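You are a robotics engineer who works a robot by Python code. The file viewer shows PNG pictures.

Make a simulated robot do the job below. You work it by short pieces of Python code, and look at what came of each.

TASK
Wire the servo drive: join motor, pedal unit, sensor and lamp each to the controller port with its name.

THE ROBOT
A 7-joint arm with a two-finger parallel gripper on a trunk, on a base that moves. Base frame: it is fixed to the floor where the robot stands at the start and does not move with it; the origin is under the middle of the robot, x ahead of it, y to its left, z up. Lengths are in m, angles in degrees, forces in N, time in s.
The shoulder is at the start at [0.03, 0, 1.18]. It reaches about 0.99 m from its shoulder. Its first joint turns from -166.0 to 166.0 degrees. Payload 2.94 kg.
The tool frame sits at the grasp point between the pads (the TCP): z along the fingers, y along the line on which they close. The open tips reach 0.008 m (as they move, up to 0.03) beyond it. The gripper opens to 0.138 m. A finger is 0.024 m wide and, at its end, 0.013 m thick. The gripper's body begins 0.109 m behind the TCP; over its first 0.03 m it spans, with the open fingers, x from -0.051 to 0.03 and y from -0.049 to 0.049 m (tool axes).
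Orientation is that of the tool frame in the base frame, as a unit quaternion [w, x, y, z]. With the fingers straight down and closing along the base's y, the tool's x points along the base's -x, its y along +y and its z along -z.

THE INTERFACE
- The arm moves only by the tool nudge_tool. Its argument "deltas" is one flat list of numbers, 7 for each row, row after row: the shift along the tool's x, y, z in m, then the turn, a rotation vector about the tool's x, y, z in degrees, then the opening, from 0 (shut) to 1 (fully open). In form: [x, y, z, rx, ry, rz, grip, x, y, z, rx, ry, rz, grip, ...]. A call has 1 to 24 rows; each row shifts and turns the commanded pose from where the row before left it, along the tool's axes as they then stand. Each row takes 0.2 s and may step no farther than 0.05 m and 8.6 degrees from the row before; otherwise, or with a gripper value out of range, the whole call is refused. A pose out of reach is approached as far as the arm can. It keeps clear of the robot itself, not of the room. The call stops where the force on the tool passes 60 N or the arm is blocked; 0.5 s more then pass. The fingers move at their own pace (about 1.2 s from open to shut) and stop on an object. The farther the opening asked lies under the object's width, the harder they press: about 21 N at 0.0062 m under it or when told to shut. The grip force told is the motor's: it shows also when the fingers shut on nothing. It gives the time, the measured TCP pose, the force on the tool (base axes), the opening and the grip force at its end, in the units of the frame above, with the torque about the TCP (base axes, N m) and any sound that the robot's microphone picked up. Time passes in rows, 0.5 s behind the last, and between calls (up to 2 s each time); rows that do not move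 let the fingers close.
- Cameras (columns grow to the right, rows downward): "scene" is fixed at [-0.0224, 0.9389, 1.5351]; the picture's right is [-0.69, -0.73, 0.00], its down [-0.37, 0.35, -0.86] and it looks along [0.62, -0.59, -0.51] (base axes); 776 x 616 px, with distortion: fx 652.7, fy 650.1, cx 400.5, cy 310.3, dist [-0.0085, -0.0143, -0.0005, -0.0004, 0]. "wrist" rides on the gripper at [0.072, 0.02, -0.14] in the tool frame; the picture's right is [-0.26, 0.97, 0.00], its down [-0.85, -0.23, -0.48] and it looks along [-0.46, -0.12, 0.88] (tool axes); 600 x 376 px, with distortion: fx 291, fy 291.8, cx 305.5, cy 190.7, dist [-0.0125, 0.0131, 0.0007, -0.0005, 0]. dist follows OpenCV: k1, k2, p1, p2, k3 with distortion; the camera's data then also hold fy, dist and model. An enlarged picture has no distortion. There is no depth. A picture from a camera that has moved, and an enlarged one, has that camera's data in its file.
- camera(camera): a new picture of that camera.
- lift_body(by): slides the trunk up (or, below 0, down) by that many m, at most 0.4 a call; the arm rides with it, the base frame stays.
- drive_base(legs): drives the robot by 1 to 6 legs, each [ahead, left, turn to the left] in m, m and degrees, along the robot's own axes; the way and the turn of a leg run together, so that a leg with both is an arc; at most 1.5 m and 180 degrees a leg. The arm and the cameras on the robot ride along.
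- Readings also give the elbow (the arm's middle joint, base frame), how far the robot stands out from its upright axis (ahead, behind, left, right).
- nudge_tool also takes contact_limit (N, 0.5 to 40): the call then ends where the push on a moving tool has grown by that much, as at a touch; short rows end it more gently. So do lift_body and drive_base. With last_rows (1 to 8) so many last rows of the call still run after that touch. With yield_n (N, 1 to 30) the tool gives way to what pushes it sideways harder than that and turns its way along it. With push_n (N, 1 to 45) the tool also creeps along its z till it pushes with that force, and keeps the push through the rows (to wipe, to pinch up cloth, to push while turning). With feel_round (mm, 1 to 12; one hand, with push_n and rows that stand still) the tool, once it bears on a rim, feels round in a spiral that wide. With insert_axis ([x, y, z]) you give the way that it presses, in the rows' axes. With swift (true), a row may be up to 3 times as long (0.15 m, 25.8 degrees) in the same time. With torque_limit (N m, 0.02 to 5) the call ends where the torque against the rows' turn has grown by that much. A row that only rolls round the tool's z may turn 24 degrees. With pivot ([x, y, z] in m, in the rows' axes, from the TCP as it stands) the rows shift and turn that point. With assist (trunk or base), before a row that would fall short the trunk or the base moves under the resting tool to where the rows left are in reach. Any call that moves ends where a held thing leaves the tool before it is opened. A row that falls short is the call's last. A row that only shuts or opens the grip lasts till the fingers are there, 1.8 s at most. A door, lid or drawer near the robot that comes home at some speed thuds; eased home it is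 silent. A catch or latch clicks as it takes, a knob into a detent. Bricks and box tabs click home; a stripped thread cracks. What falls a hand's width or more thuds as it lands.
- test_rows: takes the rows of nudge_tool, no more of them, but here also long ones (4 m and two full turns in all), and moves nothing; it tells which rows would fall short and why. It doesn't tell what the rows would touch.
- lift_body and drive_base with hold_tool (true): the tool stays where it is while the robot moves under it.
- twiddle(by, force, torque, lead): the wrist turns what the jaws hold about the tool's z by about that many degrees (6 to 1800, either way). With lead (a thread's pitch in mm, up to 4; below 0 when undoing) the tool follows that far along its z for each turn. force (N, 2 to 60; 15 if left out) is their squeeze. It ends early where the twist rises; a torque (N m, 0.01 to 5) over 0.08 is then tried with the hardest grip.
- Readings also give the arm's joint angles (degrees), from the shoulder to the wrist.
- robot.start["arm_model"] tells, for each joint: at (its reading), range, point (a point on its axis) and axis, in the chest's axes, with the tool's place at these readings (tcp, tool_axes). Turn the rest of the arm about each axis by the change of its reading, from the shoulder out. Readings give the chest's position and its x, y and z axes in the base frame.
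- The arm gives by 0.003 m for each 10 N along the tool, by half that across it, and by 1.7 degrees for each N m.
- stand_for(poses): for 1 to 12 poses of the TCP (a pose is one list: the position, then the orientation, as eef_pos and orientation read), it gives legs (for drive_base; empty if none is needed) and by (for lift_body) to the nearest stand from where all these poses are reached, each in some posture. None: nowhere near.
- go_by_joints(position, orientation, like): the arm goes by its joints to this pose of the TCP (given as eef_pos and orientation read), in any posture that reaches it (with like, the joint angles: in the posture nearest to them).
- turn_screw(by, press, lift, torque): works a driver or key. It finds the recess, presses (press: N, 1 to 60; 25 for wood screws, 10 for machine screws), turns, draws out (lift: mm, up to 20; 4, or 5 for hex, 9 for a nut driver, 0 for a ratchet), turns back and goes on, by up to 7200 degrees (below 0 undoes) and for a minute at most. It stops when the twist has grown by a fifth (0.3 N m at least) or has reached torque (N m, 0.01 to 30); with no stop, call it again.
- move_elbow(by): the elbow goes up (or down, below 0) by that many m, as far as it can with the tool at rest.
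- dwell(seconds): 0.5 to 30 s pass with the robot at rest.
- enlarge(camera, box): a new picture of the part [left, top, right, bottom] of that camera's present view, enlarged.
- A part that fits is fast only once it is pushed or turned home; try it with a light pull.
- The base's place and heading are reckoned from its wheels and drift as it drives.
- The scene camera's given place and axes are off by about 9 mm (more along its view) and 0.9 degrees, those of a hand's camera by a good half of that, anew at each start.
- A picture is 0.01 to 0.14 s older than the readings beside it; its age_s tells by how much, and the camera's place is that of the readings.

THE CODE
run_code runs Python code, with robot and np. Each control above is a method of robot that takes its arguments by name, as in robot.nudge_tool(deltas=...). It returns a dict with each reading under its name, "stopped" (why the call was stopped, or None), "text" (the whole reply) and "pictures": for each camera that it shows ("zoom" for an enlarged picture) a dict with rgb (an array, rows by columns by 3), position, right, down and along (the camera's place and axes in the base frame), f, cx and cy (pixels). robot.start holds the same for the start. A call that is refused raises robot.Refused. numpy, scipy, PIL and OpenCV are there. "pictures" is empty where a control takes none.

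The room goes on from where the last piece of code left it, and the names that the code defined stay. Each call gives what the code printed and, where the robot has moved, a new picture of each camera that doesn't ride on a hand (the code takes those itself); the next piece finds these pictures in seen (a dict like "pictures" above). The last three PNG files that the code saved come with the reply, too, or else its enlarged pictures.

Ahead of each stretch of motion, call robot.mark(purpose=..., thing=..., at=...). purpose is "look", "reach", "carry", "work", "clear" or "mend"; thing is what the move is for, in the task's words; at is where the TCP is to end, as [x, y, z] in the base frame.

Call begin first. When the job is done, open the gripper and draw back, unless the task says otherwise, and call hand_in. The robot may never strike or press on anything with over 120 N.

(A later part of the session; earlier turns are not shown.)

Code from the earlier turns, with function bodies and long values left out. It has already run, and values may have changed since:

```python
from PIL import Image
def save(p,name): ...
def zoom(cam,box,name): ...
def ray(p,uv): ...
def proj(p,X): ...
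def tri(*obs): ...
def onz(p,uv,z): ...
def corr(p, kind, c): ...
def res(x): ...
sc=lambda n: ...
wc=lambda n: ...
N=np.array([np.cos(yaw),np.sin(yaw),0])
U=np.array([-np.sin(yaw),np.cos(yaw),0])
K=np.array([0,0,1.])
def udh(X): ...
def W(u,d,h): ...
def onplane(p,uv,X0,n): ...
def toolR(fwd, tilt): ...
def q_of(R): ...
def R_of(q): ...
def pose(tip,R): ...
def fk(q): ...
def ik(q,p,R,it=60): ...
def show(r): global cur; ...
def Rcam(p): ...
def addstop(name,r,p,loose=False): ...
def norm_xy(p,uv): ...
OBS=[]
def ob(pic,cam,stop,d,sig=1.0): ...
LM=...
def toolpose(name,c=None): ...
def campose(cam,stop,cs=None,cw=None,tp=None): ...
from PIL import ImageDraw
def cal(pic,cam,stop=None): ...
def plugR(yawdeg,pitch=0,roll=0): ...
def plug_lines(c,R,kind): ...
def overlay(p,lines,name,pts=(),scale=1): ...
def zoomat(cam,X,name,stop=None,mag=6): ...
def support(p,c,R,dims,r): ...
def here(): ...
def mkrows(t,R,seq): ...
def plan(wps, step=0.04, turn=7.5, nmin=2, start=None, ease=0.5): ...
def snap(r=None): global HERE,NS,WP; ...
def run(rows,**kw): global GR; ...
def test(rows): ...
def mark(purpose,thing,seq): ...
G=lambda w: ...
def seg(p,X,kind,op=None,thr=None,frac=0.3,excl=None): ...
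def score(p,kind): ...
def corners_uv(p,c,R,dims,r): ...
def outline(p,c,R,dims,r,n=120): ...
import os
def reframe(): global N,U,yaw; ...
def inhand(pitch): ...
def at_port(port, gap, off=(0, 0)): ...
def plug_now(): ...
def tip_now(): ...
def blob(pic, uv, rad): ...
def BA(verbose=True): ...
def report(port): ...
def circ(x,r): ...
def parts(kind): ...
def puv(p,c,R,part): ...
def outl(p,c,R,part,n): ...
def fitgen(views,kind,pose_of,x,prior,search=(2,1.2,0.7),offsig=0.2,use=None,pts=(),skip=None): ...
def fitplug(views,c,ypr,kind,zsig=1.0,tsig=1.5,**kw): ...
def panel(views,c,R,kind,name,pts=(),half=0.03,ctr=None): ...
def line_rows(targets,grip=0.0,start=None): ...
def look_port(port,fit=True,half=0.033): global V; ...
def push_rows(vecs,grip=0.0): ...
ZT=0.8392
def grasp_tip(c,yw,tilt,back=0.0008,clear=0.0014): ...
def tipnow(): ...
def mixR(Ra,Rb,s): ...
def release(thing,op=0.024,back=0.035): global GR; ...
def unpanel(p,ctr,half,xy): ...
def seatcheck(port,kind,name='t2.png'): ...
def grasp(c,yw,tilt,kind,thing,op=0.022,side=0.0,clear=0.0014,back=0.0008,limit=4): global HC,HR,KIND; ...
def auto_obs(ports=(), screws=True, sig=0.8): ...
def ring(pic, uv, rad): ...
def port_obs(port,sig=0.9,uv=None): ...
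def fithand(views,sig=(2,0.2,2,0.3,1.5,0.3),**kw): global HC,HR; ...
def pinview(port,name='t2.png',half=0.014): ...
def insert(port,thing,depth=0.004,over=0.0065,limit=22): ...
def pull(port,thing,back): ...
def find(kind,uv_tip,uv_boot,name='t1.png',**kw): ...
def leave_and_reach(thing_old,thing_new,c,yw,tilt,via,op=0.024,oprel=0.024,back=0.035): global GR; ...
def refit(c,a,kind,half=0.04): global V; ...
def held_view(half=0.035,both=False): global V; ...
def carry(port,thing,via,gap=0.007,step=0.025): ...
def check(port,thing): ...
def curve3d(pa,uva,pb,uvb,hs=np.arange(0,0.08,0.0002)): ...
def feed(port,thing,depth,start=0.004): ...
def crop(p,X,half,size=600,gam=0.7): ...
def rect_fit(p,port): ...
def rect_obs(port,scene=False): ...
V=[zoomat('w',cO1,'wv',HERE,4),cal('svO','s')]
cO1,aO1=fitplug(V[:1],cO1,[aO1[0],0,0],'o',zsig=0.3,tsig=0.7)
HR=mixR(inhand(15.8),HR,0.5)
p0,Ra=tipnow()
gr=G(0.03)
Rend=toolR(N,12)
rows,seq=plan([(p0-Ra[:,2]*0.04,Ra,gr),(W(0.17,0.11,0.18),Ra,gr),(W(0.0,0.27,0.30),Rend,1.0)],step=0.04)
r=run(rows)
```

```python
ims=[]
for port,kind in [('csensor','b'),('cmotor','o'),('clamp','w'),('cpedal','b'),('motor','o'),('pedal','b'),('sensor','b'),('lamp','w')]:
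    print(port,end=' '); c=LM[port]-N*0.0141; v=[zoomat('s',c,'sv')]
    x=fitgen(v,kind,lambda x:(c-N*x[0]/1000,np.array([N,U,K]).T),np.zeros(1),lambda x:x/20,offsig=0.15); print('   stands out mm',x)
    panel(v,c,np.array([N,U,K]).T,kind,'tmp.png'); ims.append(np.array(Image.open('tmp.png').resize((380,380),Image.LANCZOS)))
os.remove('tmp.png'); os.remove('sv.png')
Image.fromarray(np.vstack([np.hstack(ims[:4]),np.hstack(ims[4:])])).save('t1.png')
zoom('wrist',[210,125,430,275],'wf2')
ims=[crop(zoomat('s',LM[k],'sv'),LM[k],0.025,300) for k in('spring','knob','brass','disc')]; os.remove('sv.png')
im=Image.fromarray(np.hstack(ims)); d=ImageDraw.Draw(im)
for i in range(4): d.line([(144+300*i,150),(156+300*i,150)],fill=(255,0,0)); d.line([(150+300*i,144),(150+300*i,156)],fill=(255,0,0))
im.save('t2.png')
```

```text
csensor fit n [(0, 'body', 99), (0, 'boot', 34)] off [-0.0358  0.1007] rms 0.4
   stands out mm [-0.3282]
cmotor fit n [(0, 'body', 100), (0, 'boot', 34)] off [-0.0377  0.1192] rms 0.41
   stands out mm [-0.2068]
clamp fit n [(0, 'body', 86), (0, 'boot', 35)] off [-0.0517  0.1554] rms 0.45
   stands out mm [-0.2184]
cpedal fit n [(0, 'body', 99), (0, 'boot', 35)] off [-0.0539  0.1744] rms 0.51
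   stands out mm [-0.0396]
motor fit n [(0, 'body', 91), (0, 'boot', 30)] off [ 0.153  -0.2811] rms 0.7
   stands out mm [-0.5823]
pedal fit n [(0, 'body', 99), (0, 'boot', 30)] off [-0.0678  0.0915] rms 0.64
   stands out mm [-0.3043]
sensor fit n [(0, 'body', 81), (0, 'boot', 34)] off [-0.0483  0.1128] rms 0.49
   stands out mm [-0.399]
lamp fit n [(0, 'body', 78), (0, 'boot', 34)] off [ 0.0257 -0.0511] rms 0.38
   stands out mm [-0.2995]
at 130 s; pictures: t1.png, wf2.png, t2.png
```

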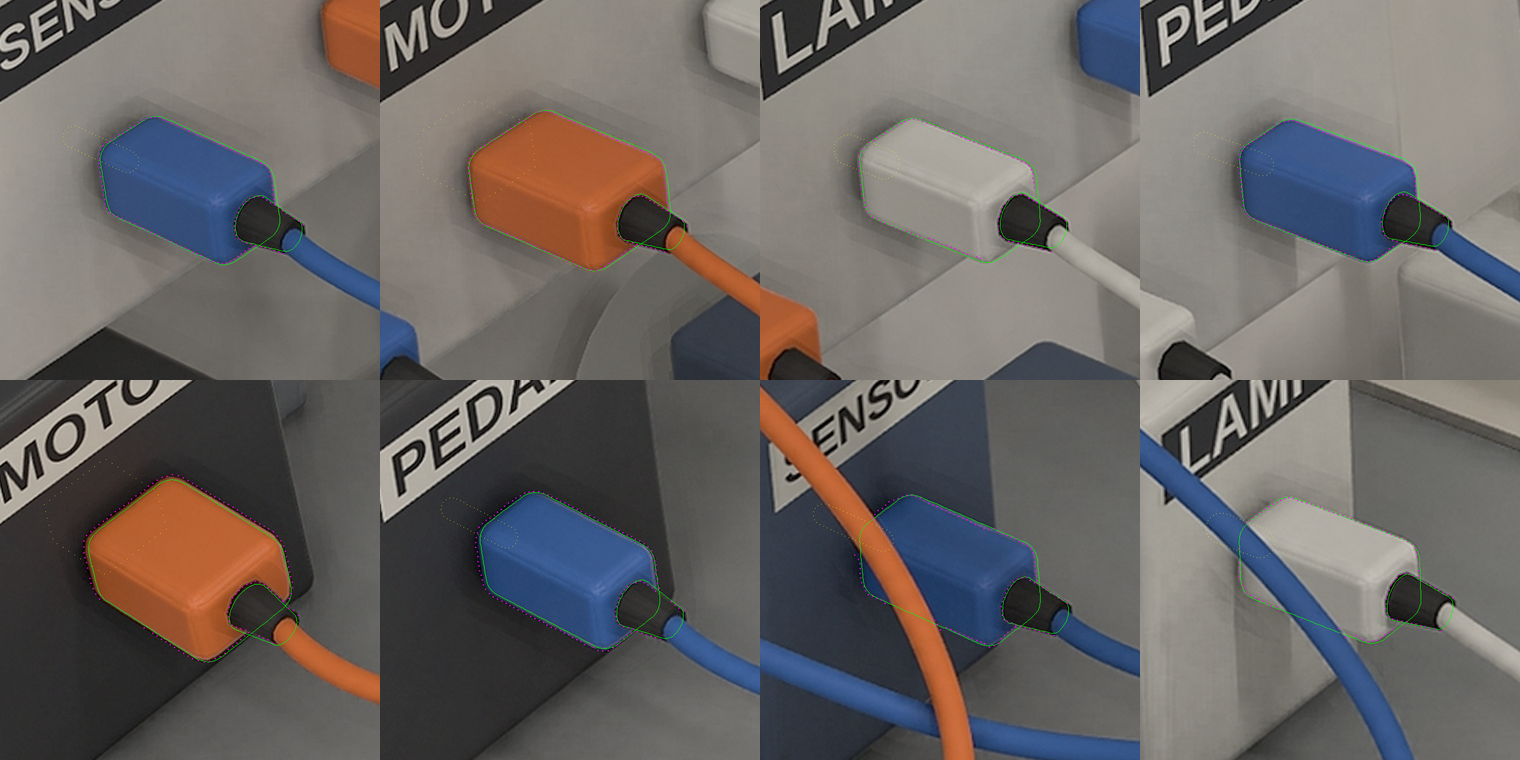

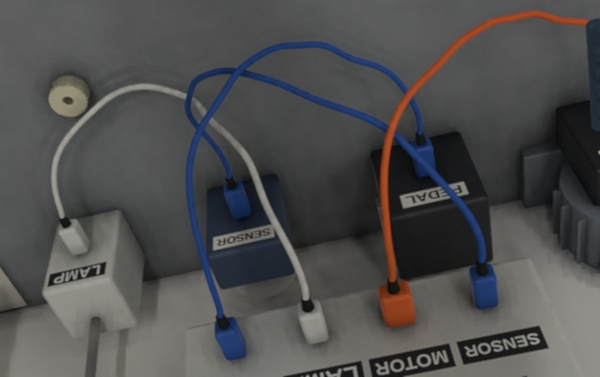

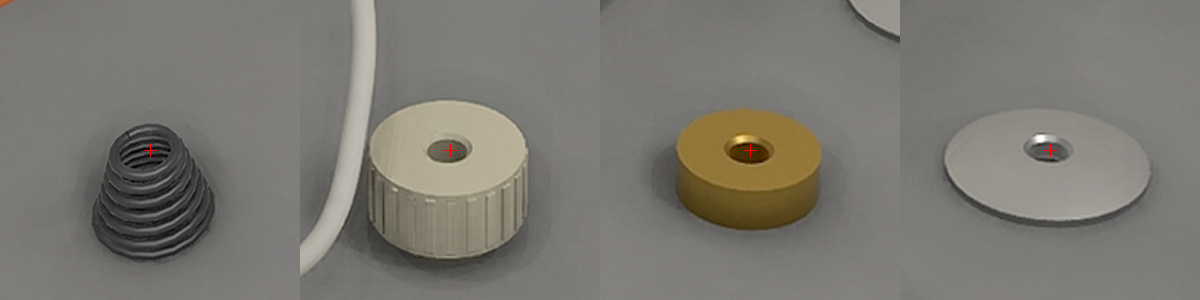

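Request:
hand_in()

```text
Handed in.
```

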